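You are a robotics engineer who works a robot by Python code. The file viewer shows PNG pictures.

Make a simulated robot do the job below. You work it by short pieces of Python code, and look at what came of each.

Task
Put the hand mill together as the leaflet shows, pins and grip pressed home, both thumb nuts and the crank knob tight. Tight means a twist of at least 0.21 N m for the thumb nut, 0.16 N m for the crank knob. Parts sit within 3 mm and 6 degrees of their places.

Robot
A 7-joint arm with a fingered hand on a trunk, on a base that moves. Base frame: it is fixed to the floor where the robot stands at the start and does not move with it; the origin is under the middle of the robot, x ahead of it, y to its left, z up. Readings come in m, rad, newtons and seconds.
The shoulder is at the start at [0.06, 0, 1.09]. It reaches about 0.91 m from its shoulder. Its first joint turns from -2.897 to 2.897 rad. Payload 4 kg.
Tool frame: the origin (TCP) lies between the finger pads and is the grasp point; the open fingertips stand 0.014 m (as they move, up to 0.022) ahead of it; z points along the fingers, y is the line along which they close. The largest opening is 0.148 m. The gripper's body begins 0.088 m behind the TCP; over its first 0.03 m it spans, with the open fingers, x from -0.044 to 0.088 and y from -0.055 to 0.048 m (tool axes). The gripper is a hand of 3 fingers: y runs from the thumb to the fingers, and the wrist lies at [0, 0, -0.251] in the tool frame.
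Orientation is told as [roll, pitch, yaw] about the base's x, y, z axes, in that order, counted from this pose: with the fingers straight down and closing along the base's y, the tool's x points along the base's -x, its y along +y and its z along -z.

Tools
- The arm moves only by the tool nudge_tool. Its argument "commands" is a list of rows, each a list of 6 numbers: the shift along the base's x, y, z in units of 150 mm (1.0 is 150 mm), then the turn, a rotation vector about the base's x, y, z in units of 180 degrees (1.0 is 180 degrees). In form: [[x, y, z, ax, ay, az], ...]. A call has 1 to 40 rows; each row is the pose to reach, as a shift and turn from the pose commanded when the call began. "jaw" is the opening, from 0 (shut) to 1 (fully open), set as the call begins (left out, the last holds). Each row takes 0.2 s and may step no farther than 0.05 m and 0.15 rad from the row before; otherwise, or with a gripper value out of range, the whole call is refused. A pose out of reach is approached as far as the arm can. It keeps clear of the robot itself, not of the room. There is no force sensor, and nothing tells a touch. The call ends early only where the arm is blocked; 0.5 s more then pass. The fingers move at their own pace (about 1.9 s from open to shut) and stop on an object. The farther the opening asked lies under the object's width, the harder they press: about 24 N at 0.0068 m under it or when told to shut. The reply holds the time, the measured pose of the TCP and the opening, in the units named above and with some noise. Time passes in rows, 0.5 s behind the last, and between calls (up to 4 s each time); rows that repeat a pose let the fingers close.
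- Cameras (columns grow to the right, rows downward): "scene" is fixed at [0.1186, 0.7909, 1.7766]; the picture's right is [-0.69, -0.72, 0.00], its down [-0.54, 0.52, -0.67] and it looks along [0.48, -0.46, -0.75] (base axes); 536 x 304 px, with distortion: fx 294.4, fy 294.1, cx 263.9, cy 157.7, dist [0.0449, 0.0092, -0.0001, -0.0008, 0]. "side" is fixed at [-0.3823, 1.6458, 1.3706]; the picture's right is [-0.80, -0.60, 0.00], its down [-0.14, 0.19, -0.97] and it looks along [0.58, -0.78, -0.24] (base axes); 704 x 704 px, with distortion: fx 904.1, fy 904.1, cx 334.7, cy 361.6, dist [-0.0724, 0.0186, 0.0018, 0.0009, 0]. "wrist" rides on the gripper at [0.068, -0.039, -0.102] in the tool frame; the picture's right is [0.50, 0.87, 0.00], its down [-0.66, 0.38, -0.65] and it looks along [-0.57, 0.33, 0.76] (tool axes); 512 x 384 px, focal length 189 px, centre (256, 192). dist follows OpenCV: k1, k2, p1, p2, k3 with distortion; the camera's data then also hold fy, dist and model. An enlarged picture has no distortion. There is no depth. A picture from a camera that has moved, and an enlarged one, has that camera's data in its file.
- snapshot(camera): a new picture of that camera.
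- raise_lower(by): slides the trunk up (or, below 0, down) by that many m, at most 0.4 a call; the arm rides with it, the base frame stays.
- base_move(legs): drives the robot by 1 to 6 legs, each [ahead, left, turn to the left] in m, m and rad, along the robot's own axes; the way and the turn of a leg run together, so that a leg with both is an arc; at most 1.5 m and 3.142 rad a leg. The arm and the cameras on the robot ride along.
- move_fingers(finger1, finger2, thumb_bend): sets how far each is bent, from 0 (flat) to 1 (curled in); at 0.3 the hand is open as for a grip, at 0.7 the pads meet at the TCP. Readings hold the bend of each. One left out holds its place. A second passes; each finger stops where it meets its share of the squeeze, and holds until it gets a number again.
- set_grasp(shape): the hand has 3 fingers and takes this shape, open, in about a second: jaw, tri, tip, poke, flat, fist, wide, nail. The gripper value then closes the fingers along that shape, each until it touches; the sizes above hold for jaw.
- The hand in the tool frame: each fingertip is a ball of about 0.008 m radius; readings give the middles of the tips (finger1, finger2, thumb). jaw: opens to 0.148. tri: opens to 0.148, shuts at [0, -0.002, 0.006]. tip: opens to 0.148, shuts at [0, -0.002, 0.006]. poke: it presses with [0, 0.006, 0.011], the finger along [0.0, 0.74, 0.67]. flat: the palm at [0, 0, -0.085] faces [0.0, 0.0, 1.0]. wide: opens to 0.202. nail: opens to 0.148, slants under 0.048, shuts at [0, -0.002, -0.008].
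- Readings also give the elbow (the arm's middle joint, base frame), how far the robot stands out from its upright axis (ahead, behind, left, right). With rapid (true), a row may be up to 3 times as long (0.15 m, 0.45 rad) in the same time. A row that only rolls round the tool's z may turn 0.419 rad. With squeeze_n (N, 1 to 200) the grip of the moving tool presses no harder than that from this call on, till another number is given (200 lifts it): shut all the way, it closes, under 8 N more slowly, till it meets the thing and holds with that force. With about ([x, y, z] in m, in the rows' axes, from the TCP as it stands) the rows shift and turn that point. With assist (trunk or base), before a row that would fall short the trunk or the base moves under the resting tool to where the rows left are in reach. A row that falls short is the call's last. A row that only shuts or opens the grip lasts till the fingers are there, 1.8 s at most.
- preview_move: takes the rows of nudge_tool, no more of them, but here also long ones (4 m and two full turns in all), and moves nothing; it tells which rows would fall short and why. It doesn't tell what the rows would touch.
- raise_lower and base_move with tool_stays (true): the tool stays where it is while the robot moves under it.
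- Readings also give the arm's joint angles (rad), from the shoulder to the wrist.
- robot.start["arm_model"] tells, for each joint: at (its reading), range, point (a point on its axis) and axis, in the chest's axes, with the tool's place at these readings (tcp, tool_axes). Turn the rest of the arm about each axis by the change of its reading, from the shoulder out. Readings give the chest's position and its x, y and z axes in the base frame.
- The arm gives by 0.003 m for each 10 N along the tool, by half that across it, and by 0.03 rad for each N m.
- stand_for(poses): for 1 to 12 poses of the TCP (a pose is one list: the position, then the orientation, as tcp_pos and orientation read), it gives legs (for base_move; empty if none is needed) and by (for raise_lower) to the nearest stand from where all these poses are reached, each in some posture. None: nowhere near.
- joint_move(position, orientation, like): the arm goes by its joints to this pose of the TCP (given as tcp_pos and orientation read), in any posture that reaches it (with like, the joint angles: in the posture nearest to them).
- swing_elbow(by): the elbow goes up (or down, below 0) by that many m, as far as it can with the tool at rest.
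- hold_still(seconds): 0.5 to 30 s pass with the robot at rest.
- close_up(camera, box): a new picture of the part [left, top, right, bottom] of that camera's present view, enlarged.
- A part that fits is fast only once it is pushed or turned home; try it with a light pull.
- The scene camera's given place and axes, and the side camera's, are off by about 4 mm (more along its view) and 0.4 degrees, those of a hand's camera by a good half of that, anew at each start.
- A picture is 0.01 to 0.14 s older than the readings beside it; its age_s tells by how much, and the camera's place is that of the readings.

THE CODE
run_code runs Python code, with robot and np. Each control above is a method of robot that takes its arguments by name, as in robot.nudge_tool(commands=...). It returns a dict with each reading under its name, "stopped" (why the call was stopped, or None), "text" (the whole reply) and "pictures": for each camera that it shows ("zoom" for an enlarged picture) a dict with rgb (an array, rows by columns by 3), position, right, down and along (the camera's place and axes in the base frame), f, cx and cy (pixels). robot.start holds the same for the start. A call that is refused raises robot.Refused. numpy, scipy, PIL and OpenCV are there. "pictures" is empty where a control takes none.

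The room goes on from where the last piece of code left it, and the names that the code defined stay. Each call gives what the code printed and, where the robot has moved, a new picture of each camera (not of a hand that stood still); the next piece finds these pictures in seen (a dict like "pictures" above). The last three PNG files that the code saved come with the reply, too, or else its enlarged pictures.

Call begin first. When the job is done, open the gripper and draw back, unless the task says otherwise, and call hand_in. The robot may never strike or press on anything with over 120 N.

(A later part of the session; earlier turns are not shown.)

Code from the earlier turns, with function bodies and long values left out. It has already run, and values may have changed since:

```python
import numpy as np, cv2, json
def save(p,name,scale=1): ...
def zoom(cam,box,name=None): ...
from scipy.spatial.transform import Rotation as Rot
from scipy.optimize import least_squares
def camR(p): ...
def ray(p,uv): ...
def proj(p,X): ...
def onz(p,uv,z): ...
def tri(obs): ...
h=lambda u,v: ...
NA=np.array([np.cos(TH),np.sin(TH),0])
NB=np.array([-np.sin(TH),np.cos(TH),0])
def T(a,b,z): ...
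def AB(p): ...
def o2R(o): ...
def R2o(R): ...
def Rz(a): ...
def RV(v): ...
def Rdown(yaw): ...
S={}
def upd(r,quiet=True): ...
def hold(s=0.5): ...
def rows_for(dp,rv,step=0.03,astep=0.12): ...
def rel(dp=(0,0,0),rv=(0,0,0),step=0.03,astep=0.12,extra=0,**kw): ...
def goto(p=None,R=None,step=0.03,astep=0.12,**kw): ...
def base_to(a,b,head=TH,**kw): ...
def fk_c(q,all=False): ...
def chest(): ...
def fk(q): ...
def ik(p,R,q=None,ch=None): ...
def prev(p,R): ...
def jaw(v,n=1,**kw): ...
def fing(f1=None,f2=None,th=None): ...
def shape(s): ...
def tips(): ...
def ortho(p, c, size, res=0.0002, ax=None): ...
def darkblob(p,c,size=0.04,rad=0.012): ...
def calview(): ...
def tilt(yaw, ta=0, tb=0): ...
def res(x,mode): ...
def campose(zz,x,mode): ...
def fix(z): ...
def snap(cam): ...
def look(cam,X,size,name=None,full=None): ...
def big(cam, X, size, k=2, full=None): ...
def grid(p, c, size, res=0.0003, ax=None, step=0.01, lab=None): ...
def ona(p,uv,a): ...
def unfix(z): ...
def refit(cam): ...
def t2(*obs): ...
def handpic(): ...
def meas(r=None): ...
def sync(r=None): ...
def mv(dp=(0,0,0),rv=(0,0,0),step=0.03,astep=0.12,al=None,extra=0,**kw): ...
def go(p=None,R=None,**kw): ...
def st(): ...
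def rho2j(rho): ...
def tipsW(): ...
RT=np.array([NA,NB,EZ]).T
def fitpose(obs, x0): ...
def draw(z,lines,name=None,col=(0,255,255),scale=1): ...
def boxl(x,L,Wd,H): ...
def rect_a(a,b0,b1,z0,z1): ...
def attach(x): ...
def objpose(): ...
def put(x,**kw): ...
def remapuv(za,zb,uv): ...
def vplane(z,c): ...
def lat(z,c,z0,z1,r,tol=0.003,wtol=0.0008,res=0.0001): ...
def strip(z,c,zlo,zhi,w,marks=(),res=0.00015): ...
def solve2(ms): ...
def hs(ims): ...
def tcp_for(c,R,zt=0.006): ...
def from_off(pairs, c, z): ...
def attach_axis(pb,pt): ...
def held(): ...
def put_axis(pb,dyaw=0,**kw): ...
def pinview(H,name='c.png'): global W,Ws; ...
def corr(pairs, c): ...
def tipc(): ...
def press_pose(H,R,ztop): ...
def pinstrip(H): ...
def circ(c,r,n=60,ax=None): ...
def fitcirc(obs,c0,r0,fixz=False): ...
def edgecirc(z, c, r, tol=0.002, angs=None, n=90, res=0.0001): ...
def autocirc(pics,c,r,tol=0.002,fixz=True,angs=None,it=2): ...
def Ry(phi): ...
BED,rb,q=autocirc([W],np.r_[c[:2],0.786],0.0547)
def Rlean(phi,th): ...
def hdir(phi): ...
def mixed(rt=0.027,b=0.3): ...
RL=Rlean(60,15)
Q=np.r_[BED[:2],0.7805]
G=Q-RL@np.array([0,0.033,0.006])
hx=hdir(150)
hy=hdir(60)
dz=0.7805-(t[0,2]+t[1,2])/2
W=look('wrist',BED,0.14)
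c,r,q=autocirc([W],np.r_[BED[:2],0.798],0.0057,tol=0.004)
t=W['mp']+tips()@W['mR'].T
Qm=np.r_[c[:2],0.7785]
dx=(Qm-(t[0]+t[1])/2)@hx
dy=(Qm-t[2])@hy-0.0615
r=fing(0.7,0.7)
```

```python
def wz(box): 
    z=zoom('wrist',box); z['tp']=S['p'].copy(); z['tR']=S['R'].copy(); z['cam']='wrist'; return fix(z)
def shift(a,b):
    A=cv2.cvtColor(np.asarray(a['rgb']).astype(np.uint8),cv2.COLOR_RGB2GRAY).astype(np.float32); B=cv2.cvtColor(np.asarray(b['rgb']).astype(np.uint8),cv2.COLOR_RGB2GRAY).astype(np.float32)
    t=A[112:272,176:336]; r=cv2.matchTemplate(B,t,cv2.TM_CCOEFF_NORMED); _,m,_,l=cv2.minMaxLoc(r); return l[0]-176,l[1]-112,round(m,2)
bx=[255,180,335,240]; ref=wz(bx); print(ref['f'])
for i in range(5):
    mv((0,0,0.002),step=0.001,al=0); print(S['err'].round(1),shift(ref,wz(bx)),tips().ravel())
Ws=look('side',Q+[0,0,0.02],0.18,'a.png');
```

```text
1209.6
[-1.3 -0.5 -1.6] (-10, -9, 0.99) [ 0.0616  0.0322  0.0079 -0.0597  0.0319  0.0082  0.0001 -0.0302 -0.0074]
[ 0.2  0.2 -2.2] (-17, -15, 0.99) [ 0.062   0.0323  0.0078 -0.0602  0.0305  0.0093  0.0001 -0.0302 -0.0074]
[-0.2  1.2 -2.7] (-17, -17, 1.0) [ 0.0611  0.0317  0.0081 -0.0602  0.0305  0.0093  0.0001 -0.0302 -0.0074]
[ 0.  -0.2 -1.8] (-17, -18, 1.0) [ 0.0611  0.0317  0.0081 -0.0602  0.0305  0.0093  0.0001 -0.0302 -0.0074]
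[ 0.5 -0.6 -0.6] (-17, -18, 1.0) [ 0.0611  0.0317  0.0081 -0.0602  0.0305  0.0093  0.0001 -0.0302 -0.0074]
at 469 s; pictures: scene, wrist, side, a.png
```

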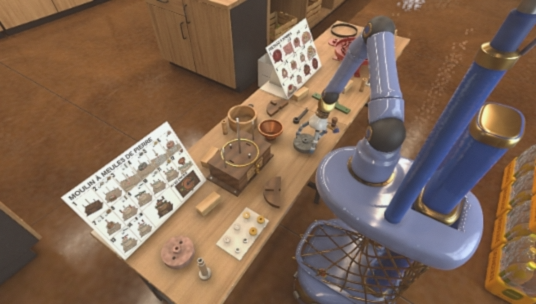

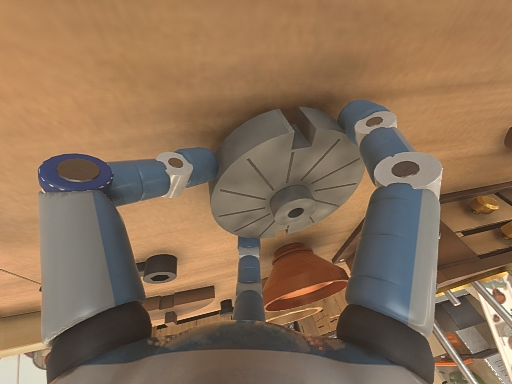

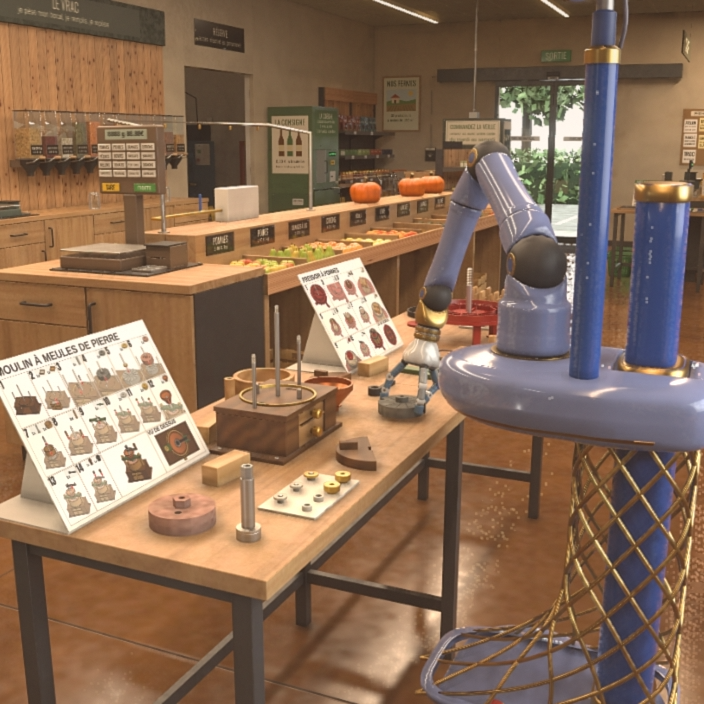

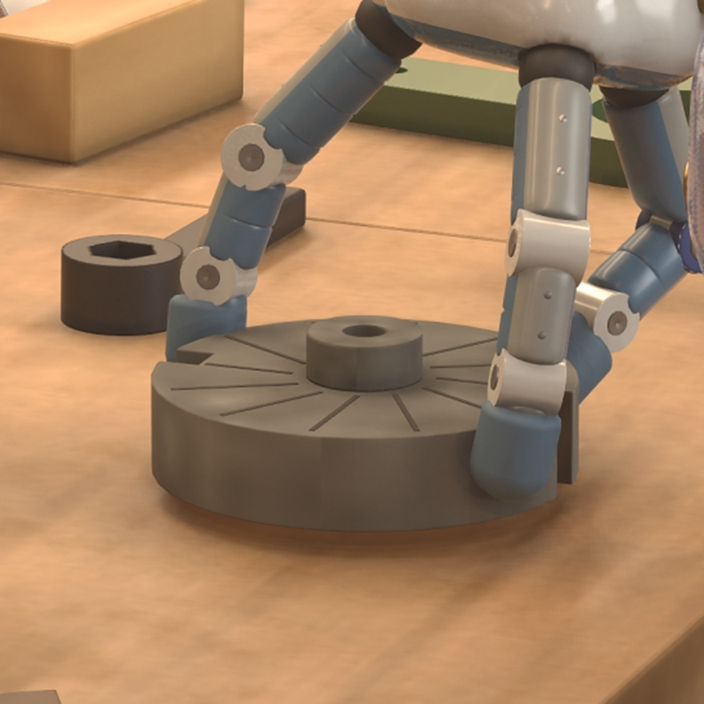

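```python
hold(8); print(shift(ref,wz(bx)))
mv(0.03*NB,step=0.03,al=0); mv(-0.03*NB,step=0.03,al=0); mv((0,0,0.015),step=0.015,al=0); mv((0,0,-0.012),step=0.012,al=0); print(shift(ref,wz(bx)),tips().ravel())
from scipy.ndimage import gaussian_filter1d as gf
def edgepts(z,c,Ro,r,tol,angs=None,res=0.0001,stepd=4.):
    t=np.radians(np.concatenate([np.arange(a,b,stepd) for a,b in (angs or [(0,360)])]))
    rr=np.arange(r-tol,r+tol,res); U=np.cos(t)[:,None]*Ro[:,0]+np.sin(t)[:,None]*Ro[:,1]
    X=np.array(c)+rr[None,:,None]*U[:,None,:]; uv=proj(z,X.reshape(-1,3)).reshape(len(t),len(rr),2).astype(np.float32)
    H,Wd_=z['rgb'].shape[:2]; ok=((uv[...,0]>1)&(uv[...,0]<Wd_-2)&(uv[...,1]>1)&(uv[...,1]<H-2)).all(1)
    im=cv2.remap(np.asarray(z['rgb']).astype(np.float32),uv[...,0],uv[...,1],cv2.INTER_LINEAR)
    g=np.linalg.norm(gf(im,2,axis=1,order=1),axis=2); i=g.argmax(1); ok&=(i>0)&(i<len(rr)-1)
    return uv[np.arange(len(t)),i][ok]
def fitrev(items,x0,tols=(0.003,0.0015,0.0008),pr=None):
    # body of revolution; items: (pic,h,r,angs); x=(a,b,z,ra,rb); pr = prior sigmas
    x=np.array(x0,float)[:5]; xs=x.copy(); pr=np.array(pr if pr is not None else [0.02,0.02,0.02,0.2,0.2])
    for tol in tols:
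        Ro=RT@RV([x[3],x[4],0]); O=[];Dd=[];HH=[];RR=[];II=[]
        for k,(z,h_,r_,angs) in enumerate(items):
            uv=edgepts(z,RT@x[:3]+Ro[:,2]*h_,Ro,r_,min(tol,r_*0.7),angs)
            if len(uv)==0: continue
            d=np.c_[(uv[:,0]-z['cx'])/z['f'],(uv[:,1]-z['cy'])/z['f'],np.ones(len(uv))]@camR(z).T
            Dd.append(d/np.linalg.norm(d,axis=1)[:,None]); O.append(np.tile(z['position'],(len(uv),1))); HH+= [h_]*len(uv); RR+=[r_]*len(uv); II+=[k]*len(uv)
        O=np.vstack(O);Dd=np.vstack(Dd);HH=np.array(HH);RR=np.array(RR);II=np.array(II)
        def f(x):
            Ro=RT@RV([x[3],x[4],0]); o=(O-RT@x[:3])@Ro; d=Dd@Ro; P=o+d*((HH-o[:,2])/d[:,2])[:,None]
            rho=np.hypot(P[:,0],P[:,1]); u=P[:,:2]/rho[:,None]; ud=(u*d[:,:2]).sum(1)
            sc=abs(d[:,2])/np.hypot(d[:,2],ud)
            return np.r_[(rho-RR)*sc*1000,(x-xs)/pr*0.2]
        s=least_squares(f,x,x_scale=[1e-3]*3+[1e-2]*2,loss='cauchy',f_scale=0.15); x=s.x
    e=s.fun[:-5]; print('fit',x[:3].round(4),'tilt deg',np.degrees(x[3:]).round(2),'inl',[(int((II==k).sum()),round(float((abs(e[II==k])<0.25).mean()),2)) if (II==k).any() else None for k in range(len(items))])
    return x
def revl(x,cs):
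    Ro=RT@RV(np.r_[x[3:5],x[5] if len(x)>5 else 0]); return [circ(RT@x[:3]+Ro[:,2]*h_,r_,ax=(Ro[:,0],Ro[:,1])) for h_,r_ in cs]
BEDC=[(0.025,0.0549),(0.037,0.0147),(0.037,0.0057),(0,0.0549)]
W=big('wrist',Q+[0,0,0.01],0.13); Ws=look('side',Q+[0,0,0.01],0.14)
x=fitrev([(W,0.025,0.0549,None),(W,0.037,0.0147,None),(W,0.037,0.0057,None),(Ws,0.025,0.0549,[(20,130)]),(Ws,0,0.0549,[(50,130)]),(Ws,0.037,0.0057,None)],[0.6685,-0.184,0.772,0,0],tols=(0.004,0.003,0.0015,0.0008))
draw(W,revl(x,BEDC),'a.png'); draw(Ws,revl(x,BEDC),'b.png');
Ro=RT@RV([x[3],x[4],0]); print('axis in tool',W['mR'].T@(RT@x[:3]+Ro[:,2]*0.017-W['mp']),W['mR'].T@Ro[:,2], 'tips above bottom',(tipsW()-RT@x[:3])@Ro[:,2])
```

```text
(-17, -18, 0.99)
(-15, -33, 0.97) [ 0.0603  0.0307  0.0084 -0.0602  0.0304  0.0086  0.0001 -0.0302 -0.0074]
fit [ 0.666  -0.1849  0.7704] tilt deg [-2.17  1.54] inl [(90, 0.76), (90, 0.64), (90, 1.0), (28, 0.89), (20, 0.6), (90, 1.0)]
axis in tool [0.0003 0.0289 0.0085] [-0.0018  0.3057 -0.9521] tips above bottom [0.0175 0.0174 0.014 ]
at 480 s; pictures: scene, wrist, side, a.png, b.png
```

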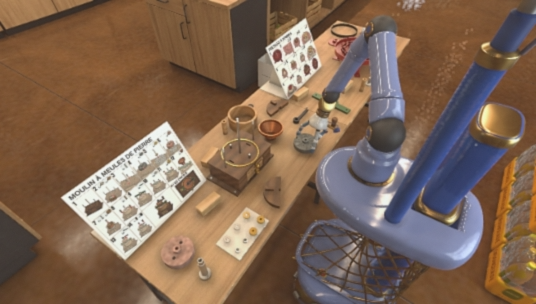

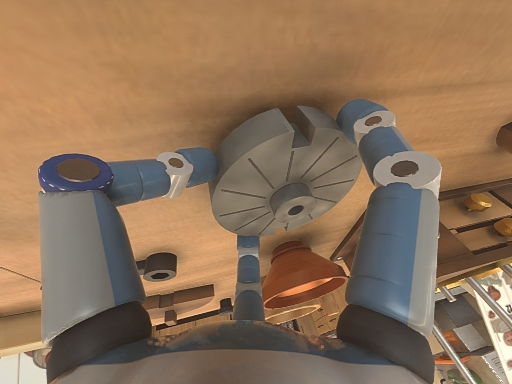

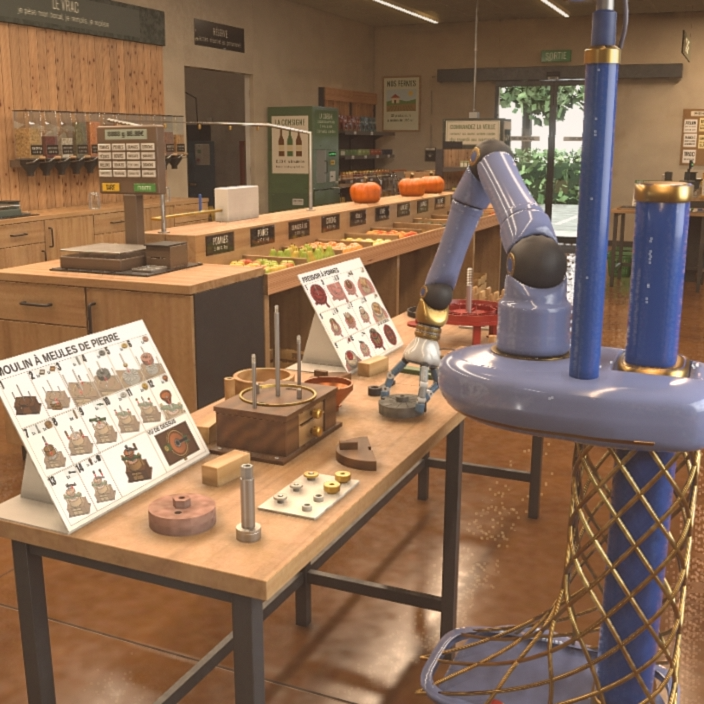

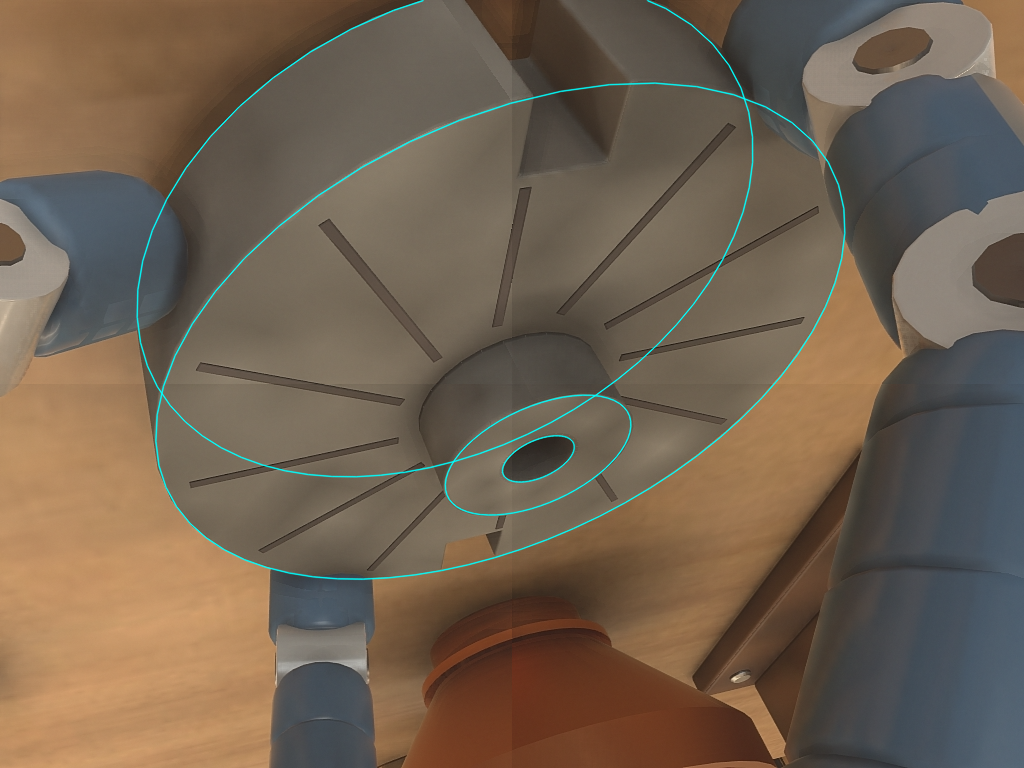

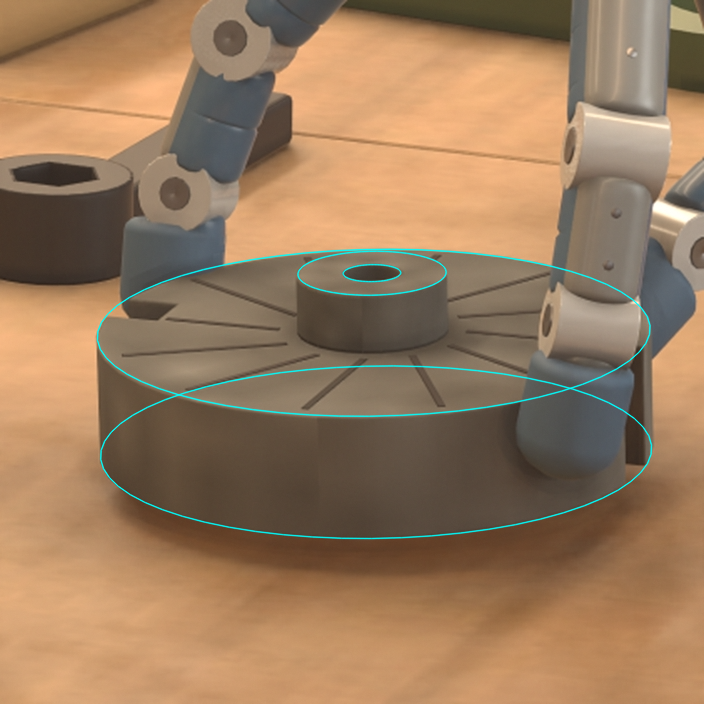

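```python
def sz(box): return zoom('side',box)
def sshift(a,b):
    A=cv2.cvtColor(np.asarray(a['rgb']).astype(np.uint8),cv2.COLOR_RGB2GRAY).astype(np.float32); B=cv2.cvtColor(np.asarray(b['rgb']).astype(np.uint8),cv2.COLOR_RGB2GRAY).astype(np.float32)
    t=A[252:452,252:452]; r=cv2.matchTemplate(B,t,cv2.TM_CCOEFF_NORMED); _,m,_,l=cv2.minMaxLoc(r); return l[0]-252,l[1]-252,round(m,2)
def palmbox():
    sf=snap('side'); P=S['mp']+S['mR']@np.array([0,0,-0.13]); uv=proj(sf,P)[0]; D=(P-sf['position'])@sf['along']
    return [int(uv[0])-30,int(uv[1])-30,int(uv[0])+30,int(uv[1])+30],D
def pushtest(n,dz=-0.001):
    pb_,D=palmbox(); r0=sz(pb_); w0=wz(bx); k=D/r0['f']*1000/0.96
    for i in range(n):
        mv((0,0,dz),step=0.001,al=0); s_=sshift(r0,sz(pb_)); print('cmd',round(-(i+1)*dz*1000,1),'hand',round(s_[1]*k,2),'give',round(-(i+1)*dz*1000-s_[1]*k,2),'stone px',shift(w0,wz(bx))[:2])
mv((0,0,-0.004),step=0.001,al=0)
pushtest(13); print(tips().ravel(), tipsW()[:,2])
```

```text
cmd 1.0 hand 1.23 give -0.23 stone px (0, 0)
cmd 2.0 hand 2.46 give -0.46 stone px (0, 0)
cmd 3.0 hand 3.49 give -0.49 stone px (-2, 1)
cmd 4.0 hand 4.31 give -0.31 stone px (-4, 1)
cmd 5.0 hand 5.13 give -0.13 stone px (-6, 0)
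cmd 6.0 hand 5.54 give 0.46 stone px (-7, -1)
cmd 7.0 hand 5.95 give 1.05 stone px (-6, 1)
cmd 8.0 hand 6.57 give 1.43 stone px (-2, 6)
cmd 9.0 hand 6.57 give 2.43 stone px (-2, 6)
cmd 10.0 hand 7.18 give 2.82 stone px (3, 9)
cmd 11.0 hand 7.18 give 3.82 stone px (3, 9)
cmd 12.0 hand 7.59 give 4.41 stone px (5, 12)
cmd 13.0 hand 8.41 give 4.59 stone px (9, 19)
[ 0.0611  0.0311  0.0076 -0.0599  0.0316  0.0092  0.0009 -0.0291 -0.0075] [0.7768 0.7754 0.775 ]
at 486 s; pictures: scene, wrist, side, 1108_zoom.png, 1111_zoom.png, 1112_zoom.png
```

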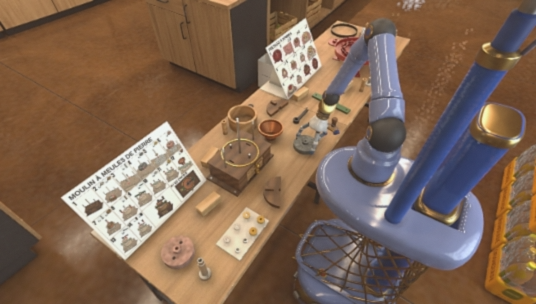

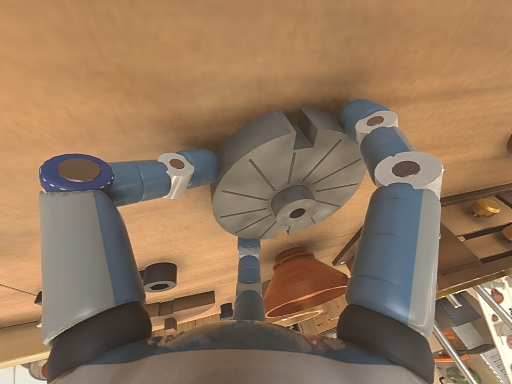

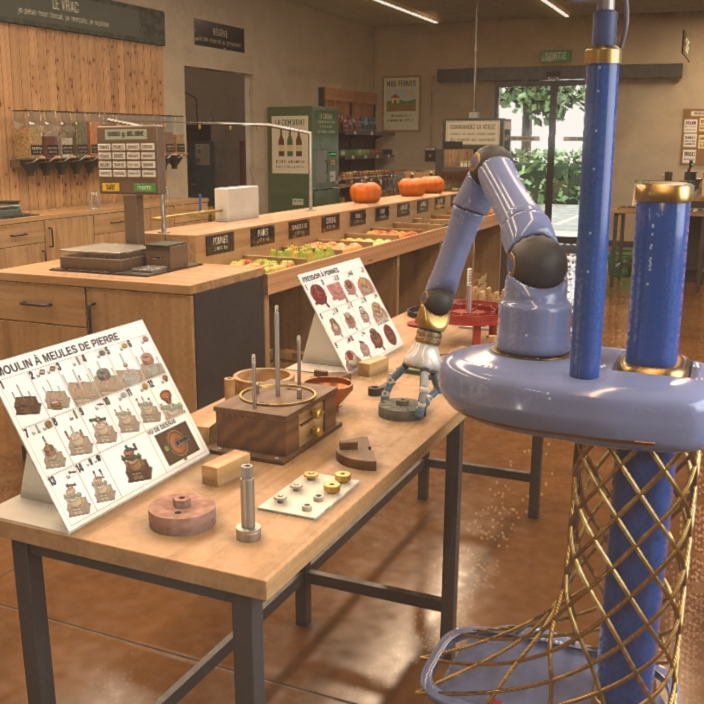

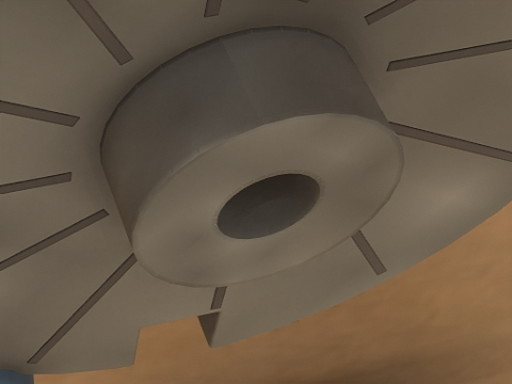

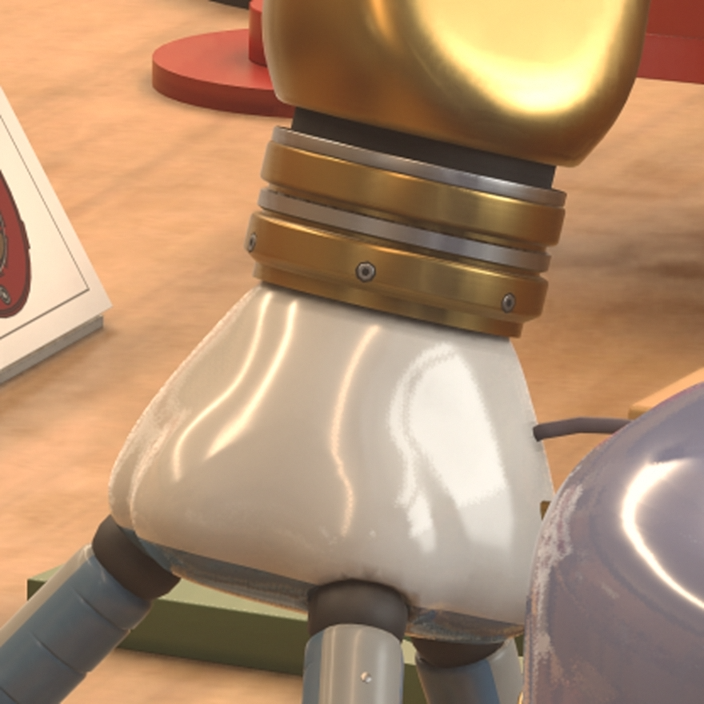

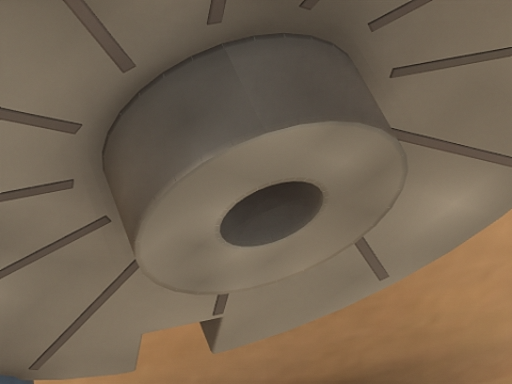

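```python
def smooth(dp=(0,0,0),rv=(0,0,0),vmax=0.012,wmax=0.05,al=0.5,**kw):
    dp=np.array(dp,float); rv=np.array(rv,float)
    n=int(np.clip(np.ceil(max(np.linalg.norm(dp)/vmax,np.linalg.norm(rv)/wmax)*np.pi/2),3,40))
    s_=(1-np.cos(np.pi*np.arange(1,n+1)/n))/2
    r=upd(robot.nudge_tool(commands=[[float(v) for v in np.r_[dp*u/0.15,rv*u/np.pi]] for u in s_],**kw))
    S['cp']=S['cp']+dp; S['cR']=RV(rv)@S['cR']
    p,R=meas(r); S['mp'],S['mR']=p,R; e=p-S['cp']; er=Rot.from_matrix(R@S['cR'].T).as_rotvec()
    S['err']=AB(e)*1000; S['erot']=AB(er)*1000
    if r.get('stopped'): al=1
    S['cp']=S['cp']+al*e; S['cR']=RV(al*er)@S['cR']; return r
def sgo(p=None,R=None,**kw):
    dp=np.zeros(3) if p is None else np.array(p)-S['cp']
    rv=np.zeros(3) if R is None else Rot.from_matrix(R@S['cR'].T).as_rotvec()
    return smooth(dp,rv,**kw)
mv((0,0,0.003),step=0.001,al=0); fing(1.0,1.0); print(tips().ravel()); ref=wz(bx)
smooth((0,0,0.015),vmax=0.002,al=0); print(shift(ref,wz(bx)),tips().ravel()); st(); sync()
smooth((0,0,0.11),vmax=0.008); print(shift(ref,wz(bx)),tips().ravel()); st()
smooth(T(0.02,0.12,0),vmax=0.008); print(shift(ref,wz(bx)),tips().ravel()); st()
print(prev(S['cp']+T(0.15,0.15,0.18),S['cR']))
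```

```text
[ 0.0614  0.0324  0.0071 -0.06    0.0309  0.0074 -0.0005 -0.0297 -0.0068]
(-4, -42, 0.9) [ 0.0608  0.0305  0.0063 -0.0595  0.0285  0.0082 -0.0005 -0.0297 -0.0068]
t 490.7 ab [ 0.6529 -0.2114  0.7887] err [ 0.2 -0.9  0.2] [-0. -0. -1.] yaw -0.526 w 0.0715 q [1.042, 0.881, 0.337, 2.107, -0.024, 0.253, -1.813]
(-3, -74, 0.42) [ 0.051   0.0295  0.0086 -0.0498  0.0282  0.0095  0.0002 -0.0272 -0.0084]
t 495.4 ab [ 0.6527 -0.2103  0.8985] err [-0.2  1.1 -0.1] [ 1. -0. -0.] yaw -0.527 w 0.0627 q [1.103, 0.565, 0.417, 2.171, 0.08, 0.497, -1.834]
(54, -13, 0.5) [ 0.051   0.0295  0.0086 -0.0498  0.0282  0.0095  0.0002 -0.0272 -0.0084]
t 500.4 ab [ 0.6715 -0.0903  0.8978] err [-1.2  0.5 -0.8] [ 0. -1.  2.] yaw -0.524 w 0.0627 q [0.838, 0.494, 0.464, 2.339, 0.145, 0.325, -1.587]
every row is in reach
fingertips at the last pose, as now bent (base frame): [[0.752, 0.278, 1.079], [0.848, 0.247, 1.078], [0.783, 0.207, 1.08]]
at 500 s; pictures: scene, wrist, side, 1120_zoom.png, 1124_zoom.png, 1127_zoom.png
```

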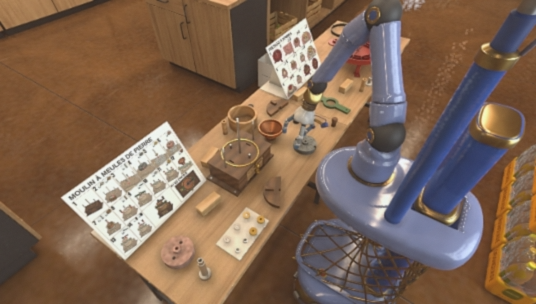

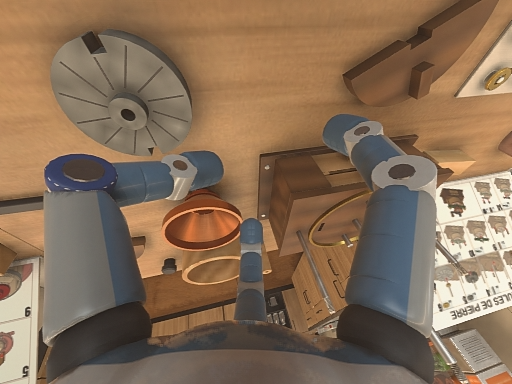

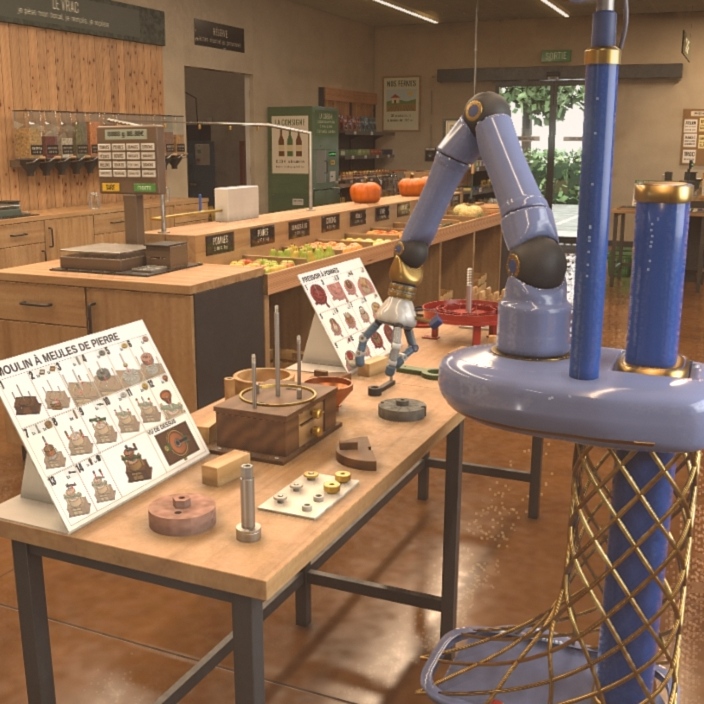

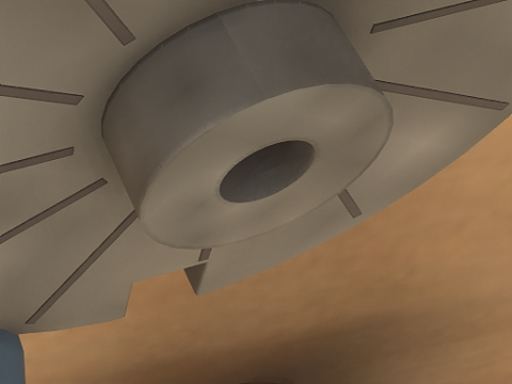

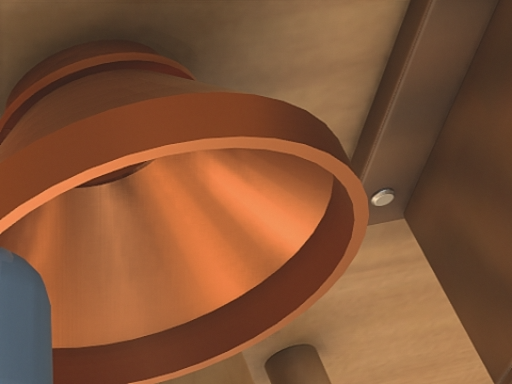

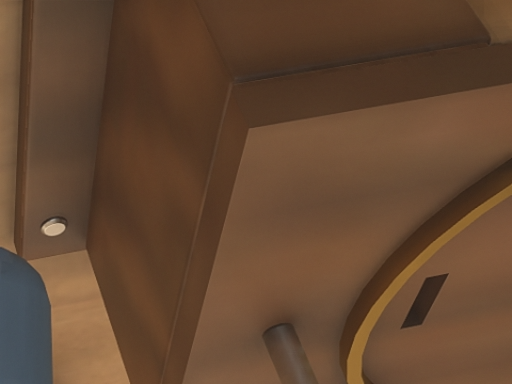

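```python
fing(0.3,0.3); hold(); print(tips().ravel())
for i in range(3):
    r=mv((0,0,0.002*(-1)**i),al=0,jaw=0.257); print(S['t'],S['shape'],tips().ravel())
fing(0.3,0.3); fing(0.3,0.3); hold(); print(tips().ravel())
for i in range(2):
    r=mv((0,0,0.002*(-1)**i),al=0,jaw=0.0); print(S['t'],S['shape'],tips().ravel())
shape('jaw'); go(T(0.65,-0.2,0.87),Ry(60))
W=big('wrist',T(0.67,-0.18,0.786),0.15); c,r,q=autocirc([W],T(0.667,-0.185,0.786),0.0549,tol=0.008,it=3); print(AB(c),r,q)
save(grid(W,c,0.13,0.0002),'a.png')
```

```text
[ 0.0697  0.0416  0.0056 -0.0708  0.0405  0.0069  0.0002 -0.0272 -0.0084]
502.7 nail [ 0.0581  0.0333  0.0061 -0.0575  0.0343  0.0064 -0.0001 -0.0273 -0.0076]
503.6 nail [ 0.0268  0.0158 -0.0055 -0.028   0.0161 -0.0066  0.     -0.0391  0.0013]
504.5 nail [ 0.0239  0.0135 -0.0082 -0.0237  0.0136 -0.0077  0.0001 -0.0274 -0.008 ]
[ 0.0708  0.0409  0.0056 -0.0712  0.0406  0.0061 -0.0003 -0.0267 -0.0085]
508.3 nail [ 0.0649  0.0373  0.0066 -0.065   0.0369  0.0064  0.0007 -0.033  -0.0064]
509.2 nail [ 0.0505  0.0288  0.0057 -0.0553  0.0325  0.0056  0.     -0.0395  0.0002]
[ 0.6661 -0.1829  0.786 ] 0.05480240671789967 0.945054945054945
at 512 s; pictures: scene, wrist, side, a.png
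```

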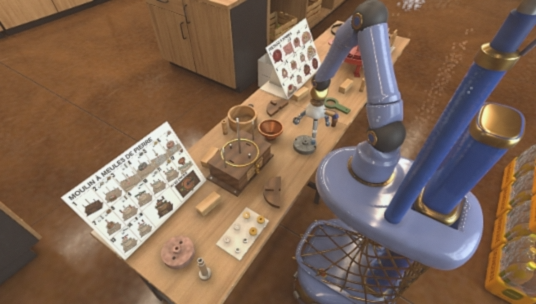

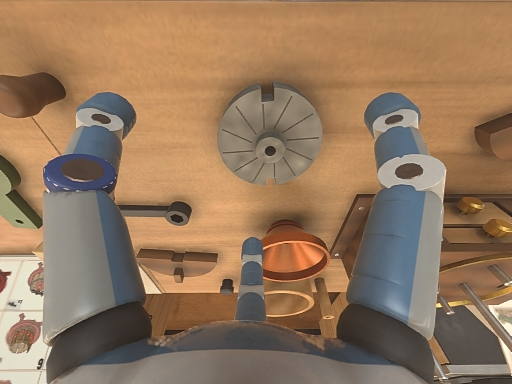

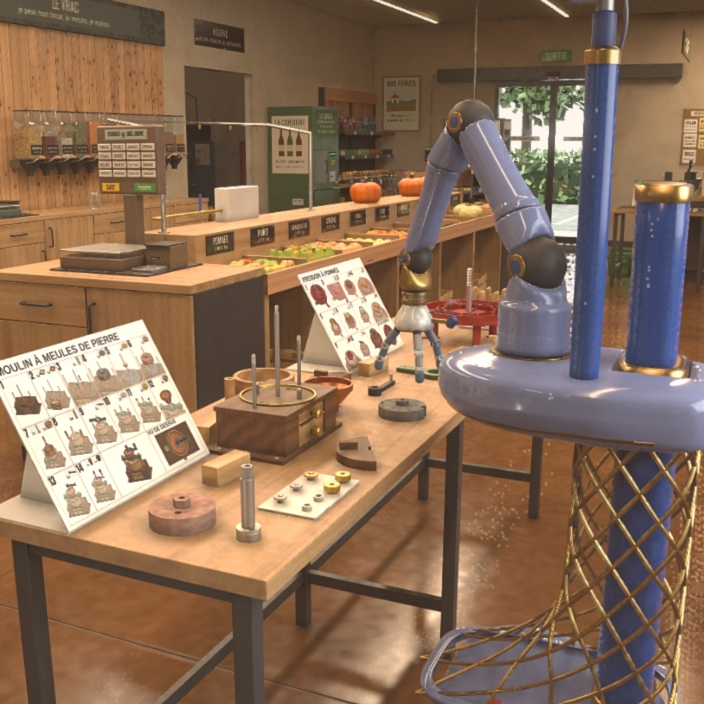

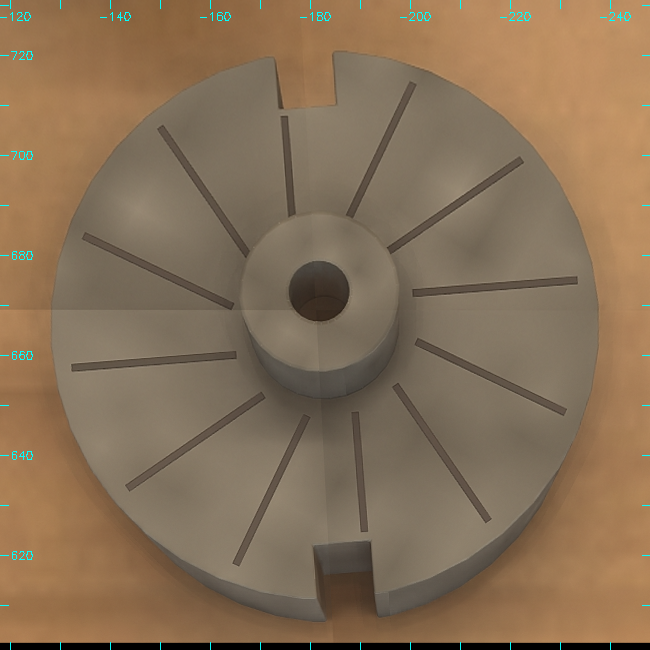

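```python
BED=c.copy(); RB=Ry(90)
jaw(rho2j(0.073)); go(np.r_[BED[:2],0.82],RB); go(np.r_[BED[:2],0.787],RB,step=0.008); st()
jaw(0,squeeze_n=200); hold(); print(tips().ravel())
bx=[212,160,292,220]
import io,contextlib
pushtest(12); print(tips().ravel())
mv((0,0,0.012),step=0.002,al=0); st()
look('side',BED+[0,0,0.02],0.18,'a.png');
```

```text
t 516.0 ab [ 0.6657 -0.1843  0.787 ] err [-0.4 -1.3  0. ] [-3.  1.  1.] yaw 0.001 w 0.1272 q [0.572, 0.815, 0.098, 2.145, -0.386, 0.197, -1.679]
[ 0.0512  0.0289  0.0054 -0.0531  0.0301  0.0058  0.0005 -0.0581  0.0063]
cmd 1.0 hand 0.0 give 1.0 stone px (0, 0)
cmd 2.0 hand 0.2 give 1.8 stone px (-1, 2)
cmd 3.0 hand 0.4 give 2.6 stone px (0, 3)
cmd 4.0 hand 0.81 give 3.19 stone px (0, 4)
cmd 5.0 hand 0.81 give 4.19 stone px (1, 4)
cmd 6.0 hand 0.81 give 5.19 stone px (1, 5)
cmd 7.0 hand 0.81 give 6.19 stone px (2, 5)
cmd 8.0 hand 1.01 give 6.99 stone px (2, 5)
cmd 9.0 hand 1.21 give 7.79 stone px (1, 5)
cmd 10.0 hand 1.41 give 8.59 stone px (0, 5)
cmd 11.0 hand 1.81 give 9.19 stone px (0, 6)
cmd 12.0 hand 1.81 give 10.19 stone px (0, 8)
[ 0.0512  0.0289  0.0054 -0.0531  0.0301  0.0058  0.0005 -0.0581  0.0063]
t 524.5 ab [ 0.6654 -0.1832  0.7871] err [-0.6  0.2  0.1] [-4.  1.  0.] yaw 0.0 w 0.1015 q [0.571, 0.813, 0.096, 2.147, -0.389, 0.197, -1.674]
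at 525 s; pictures: scene, wrist, side, a.png
```

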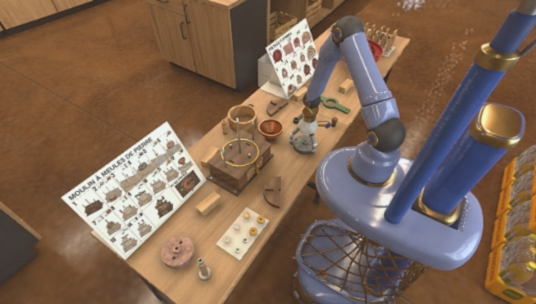

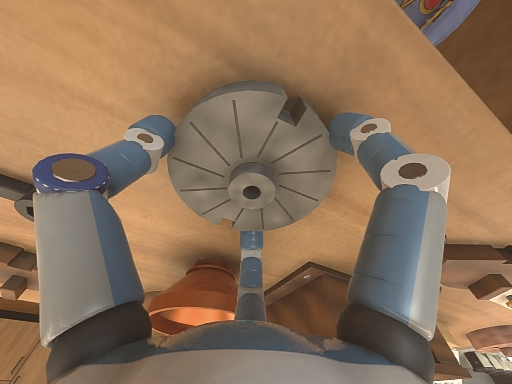

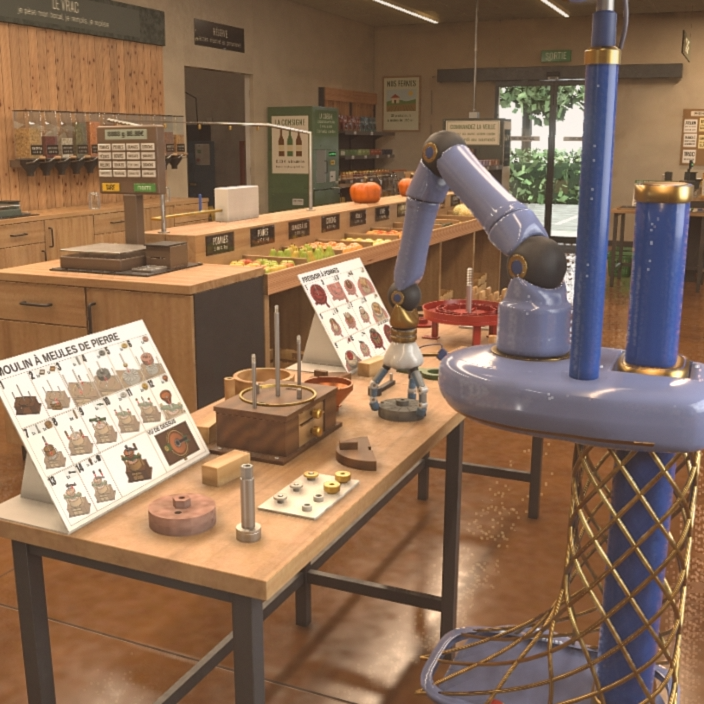

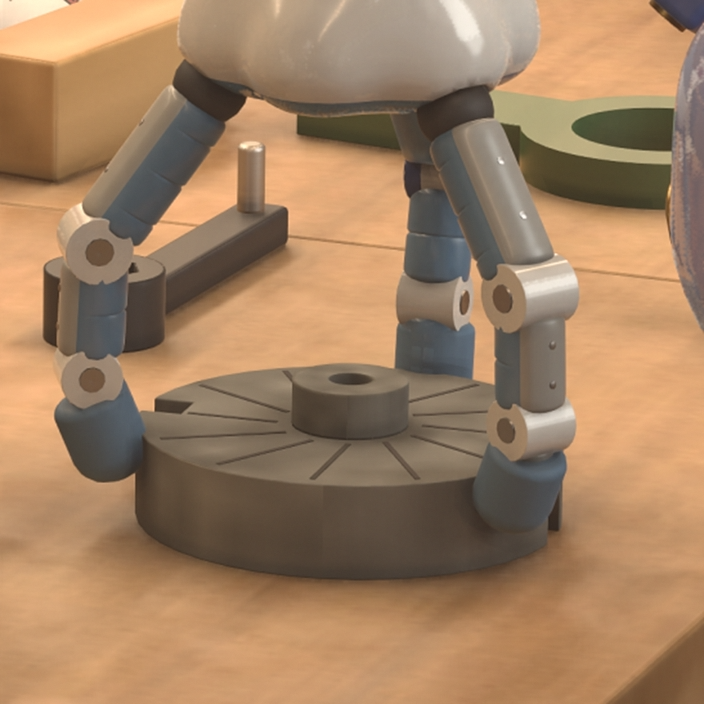

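```python
mv((0,0,0.008),step=0.003,al=0); mv(rv=(0,0,-np.radians(4.4)),al=0); mv((0,0,-0.0075),step=0.002,al=0); jaw(rho2j(0.075)); mv((0,0,0.07),step=0.015)
mixed(0.027)
def offgrip_place(C,hb,htop,rh,phi,th,zf,yc,dthumb):
    # C: centre xy guess; htop: z of the hole's rim; zf: finger height
    global W
    RL=Rlean(phi,th); Q=np.r_[C[:2],zf]; G=Q-RL@np.array([0,yc,0.006]); hy=hdir(phi); hx=hdir(phi+90)
    go(G+[0,0,0.07]-0.005*hy,RL); go(G+[0,0,0.025]-0.005*hy,RL,step=0.012); go(G-0.005*hy,RL,step=0.006); st()
    for k in range(2):
        W=look('wrist',np.r_[C[:2],htop],0.08); c,r,q=autocirc([W],np.r_[C[:2],htop],rh,tol=0.004); 
        t=W['mp']+tips()@W['mR'].T; Qm=np.r_[c[:2],zf]
        dx=(Qm-(t[0]+t[1])/2)@hx; dy=(Qm-t[2])@hy-dthumb; dz=zf-(t[0,2]+t[1,2])/2
        print(AB(c),round(r,4),round(q,2),'tool',W['mR'].T@(Qm-W['mp']),'d',np.round([dx,dy,dz],4))
        if k==0: mv(dx*hx+dy*hy+[0,0,dz],step=0.002,al=0)
    return c
c=offgrip_place(BED,0.761,0.798,0.0057,60,15,0.7805,0.033,0.0625)
bx=[255,180,335,240]; ref=wz(bx)
fing(0.34,0.34); print(tips().ravel())
jaw(0,squeeze_n=200); print(S['shape'],tips().ravel()); hold(1); print(tips().ravel(),shift(ref,wz(bx)))
Ws=look('side',BED+[0,0,0.02],0.18,'a.png');
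```

```text
[ 0.0709  0.0399  0.006  -0.0702  0.0406  0.006  -0.0002 -0.0275 -0.0074]
t 541.3 ab [ 0.6478 -0.2147  0.7785] err [1.  1.5 0.8] [ 1.  1. -2.] yaw -0.525 w 0.0843 q [1.058, 0.913, 0.333, 2.096, -0.051, 0.239, -1.815]
[ 0.6675 -0.1824  0.798 ] 0.0057 1.0 tool [-0.0008  0.0371  0.0079] d [-0.0006  0.0038 -0.0027]
[ 0.6654 -0.1835  0.798 ] 0.0056 1.0 tool [0.0008 0.033  0.0017] d [ 0.001  -0.0017  0.0022]
[ 0.0649  0.0376  0.0063 -0.0657  0.0378  0.0063 -0.0002 -0.0275 -0.0074]
nail [ 0.0588  0.0325  0.0075 -0.0605  0.0323  0.0069  0.0002 -0.0278 -0.0029]
[ 0.0588  0.0325  0.0075 -0.0605  0.0323  0.0069  0.0002 -0.0278 -0.0029] (-16, -13, 0.99)
at 546 s; pictures: scene, wrist, side, a.png
```

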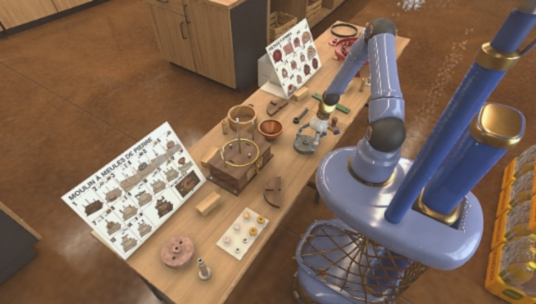

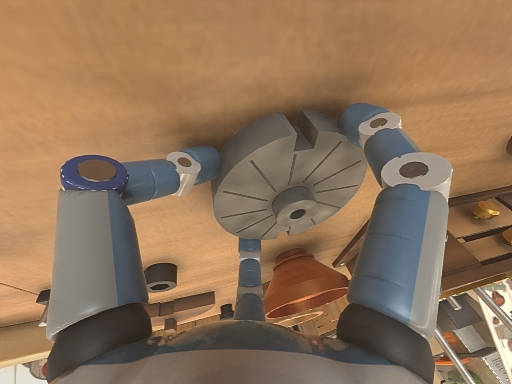

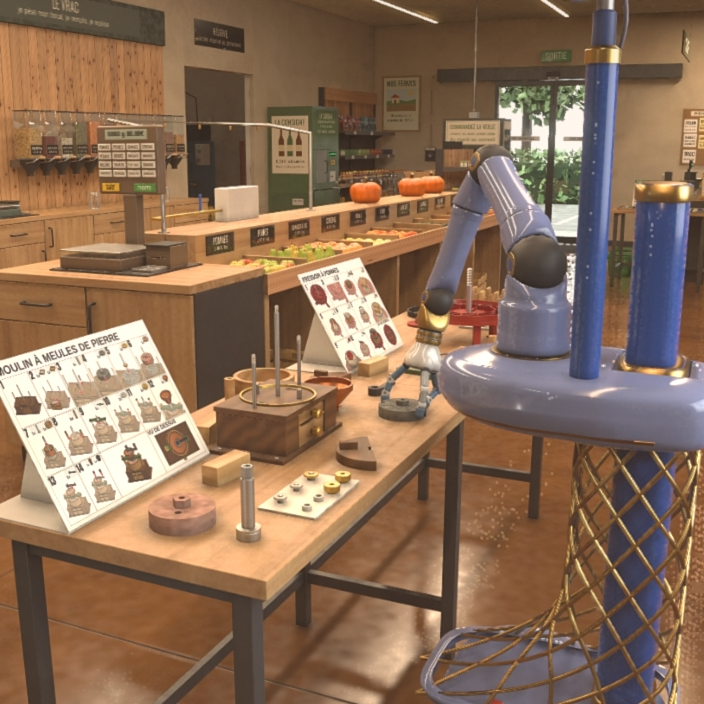

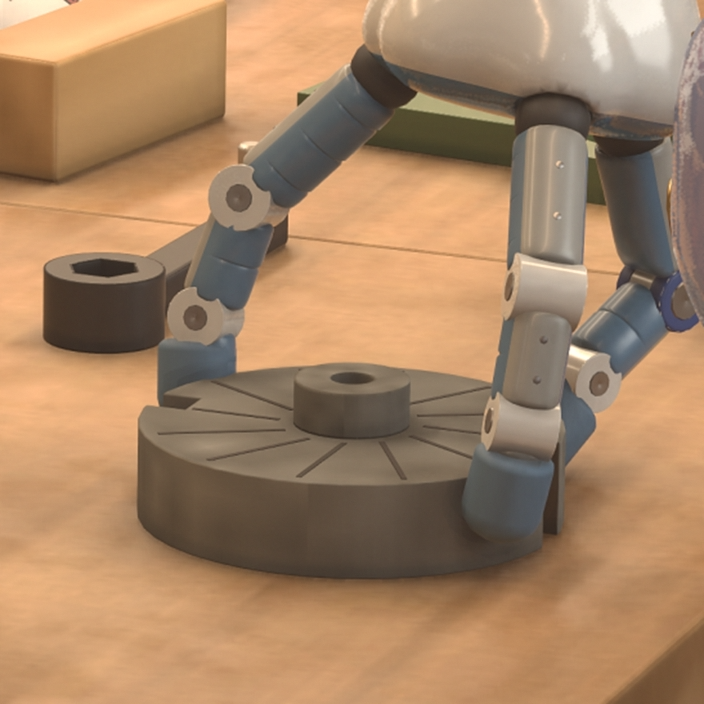

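```python
pushtest(5,-0.002); print(tips().ravel())
mv((0,0,0.010),step=0.002,al=0); ref=wz(bx)
mv((0,0,0.010),step=0.002,al=0); print('lift',shift(ref,wz(bx)),tips().ravel()); ref=wz(bx)
for k in range(2):
    mv(0.03*NB,step=0.03,al=0); mv(-0.03*NB,step=0.03,al=0); mv((0,0,0.015),step=0.015,al=0); mv((0,0,-0.015),step=0.015,al=0); print('shake',shift(ref,wz(bx)),tips().ravel())
Ws=look('side',BED+[0,0,0.02],0.18,'a.png'); snap('side');
```

```text
cmd 2.0 hand 0.21 give 1.79 stone px (3, 2)
cmd 4.0 hand 0.82 give 3.18 stone px (7, 6)
cmd 6.0 hand 1.64 give 4.36 stone px (17, 15)
cmd 8.0 hand 4.31 give 3.69 stone px (36, 37)
cmd 10.0 hand 5.14 give 4.86 stone px (41, 45)
[ 0.0591  0.0281  0.0068 -0.0607  0.03    0.0068 -0.0002 -0.024  -0.0052]
lift (0, -1, 1.0) [ 0.0577  0.0283  0.0065 -0.0605  0.0281  0.0069 -0.0002 -0.0242 -0.0042]
shake (3, -2, 1.0) [ 0.0577  0.0283  0.0065 -0.0605  0.0281  0.0069 -0.0002 -0.0242 -0.0042]
shake (7, -2, 1.0) [ 0.0577  0.0283  0.0065 -0.0595  0.0289  0.0077  0.0002 -0.0253 -0.0035]
at 559 s; pictures: scene, wrist, side, a.png
```

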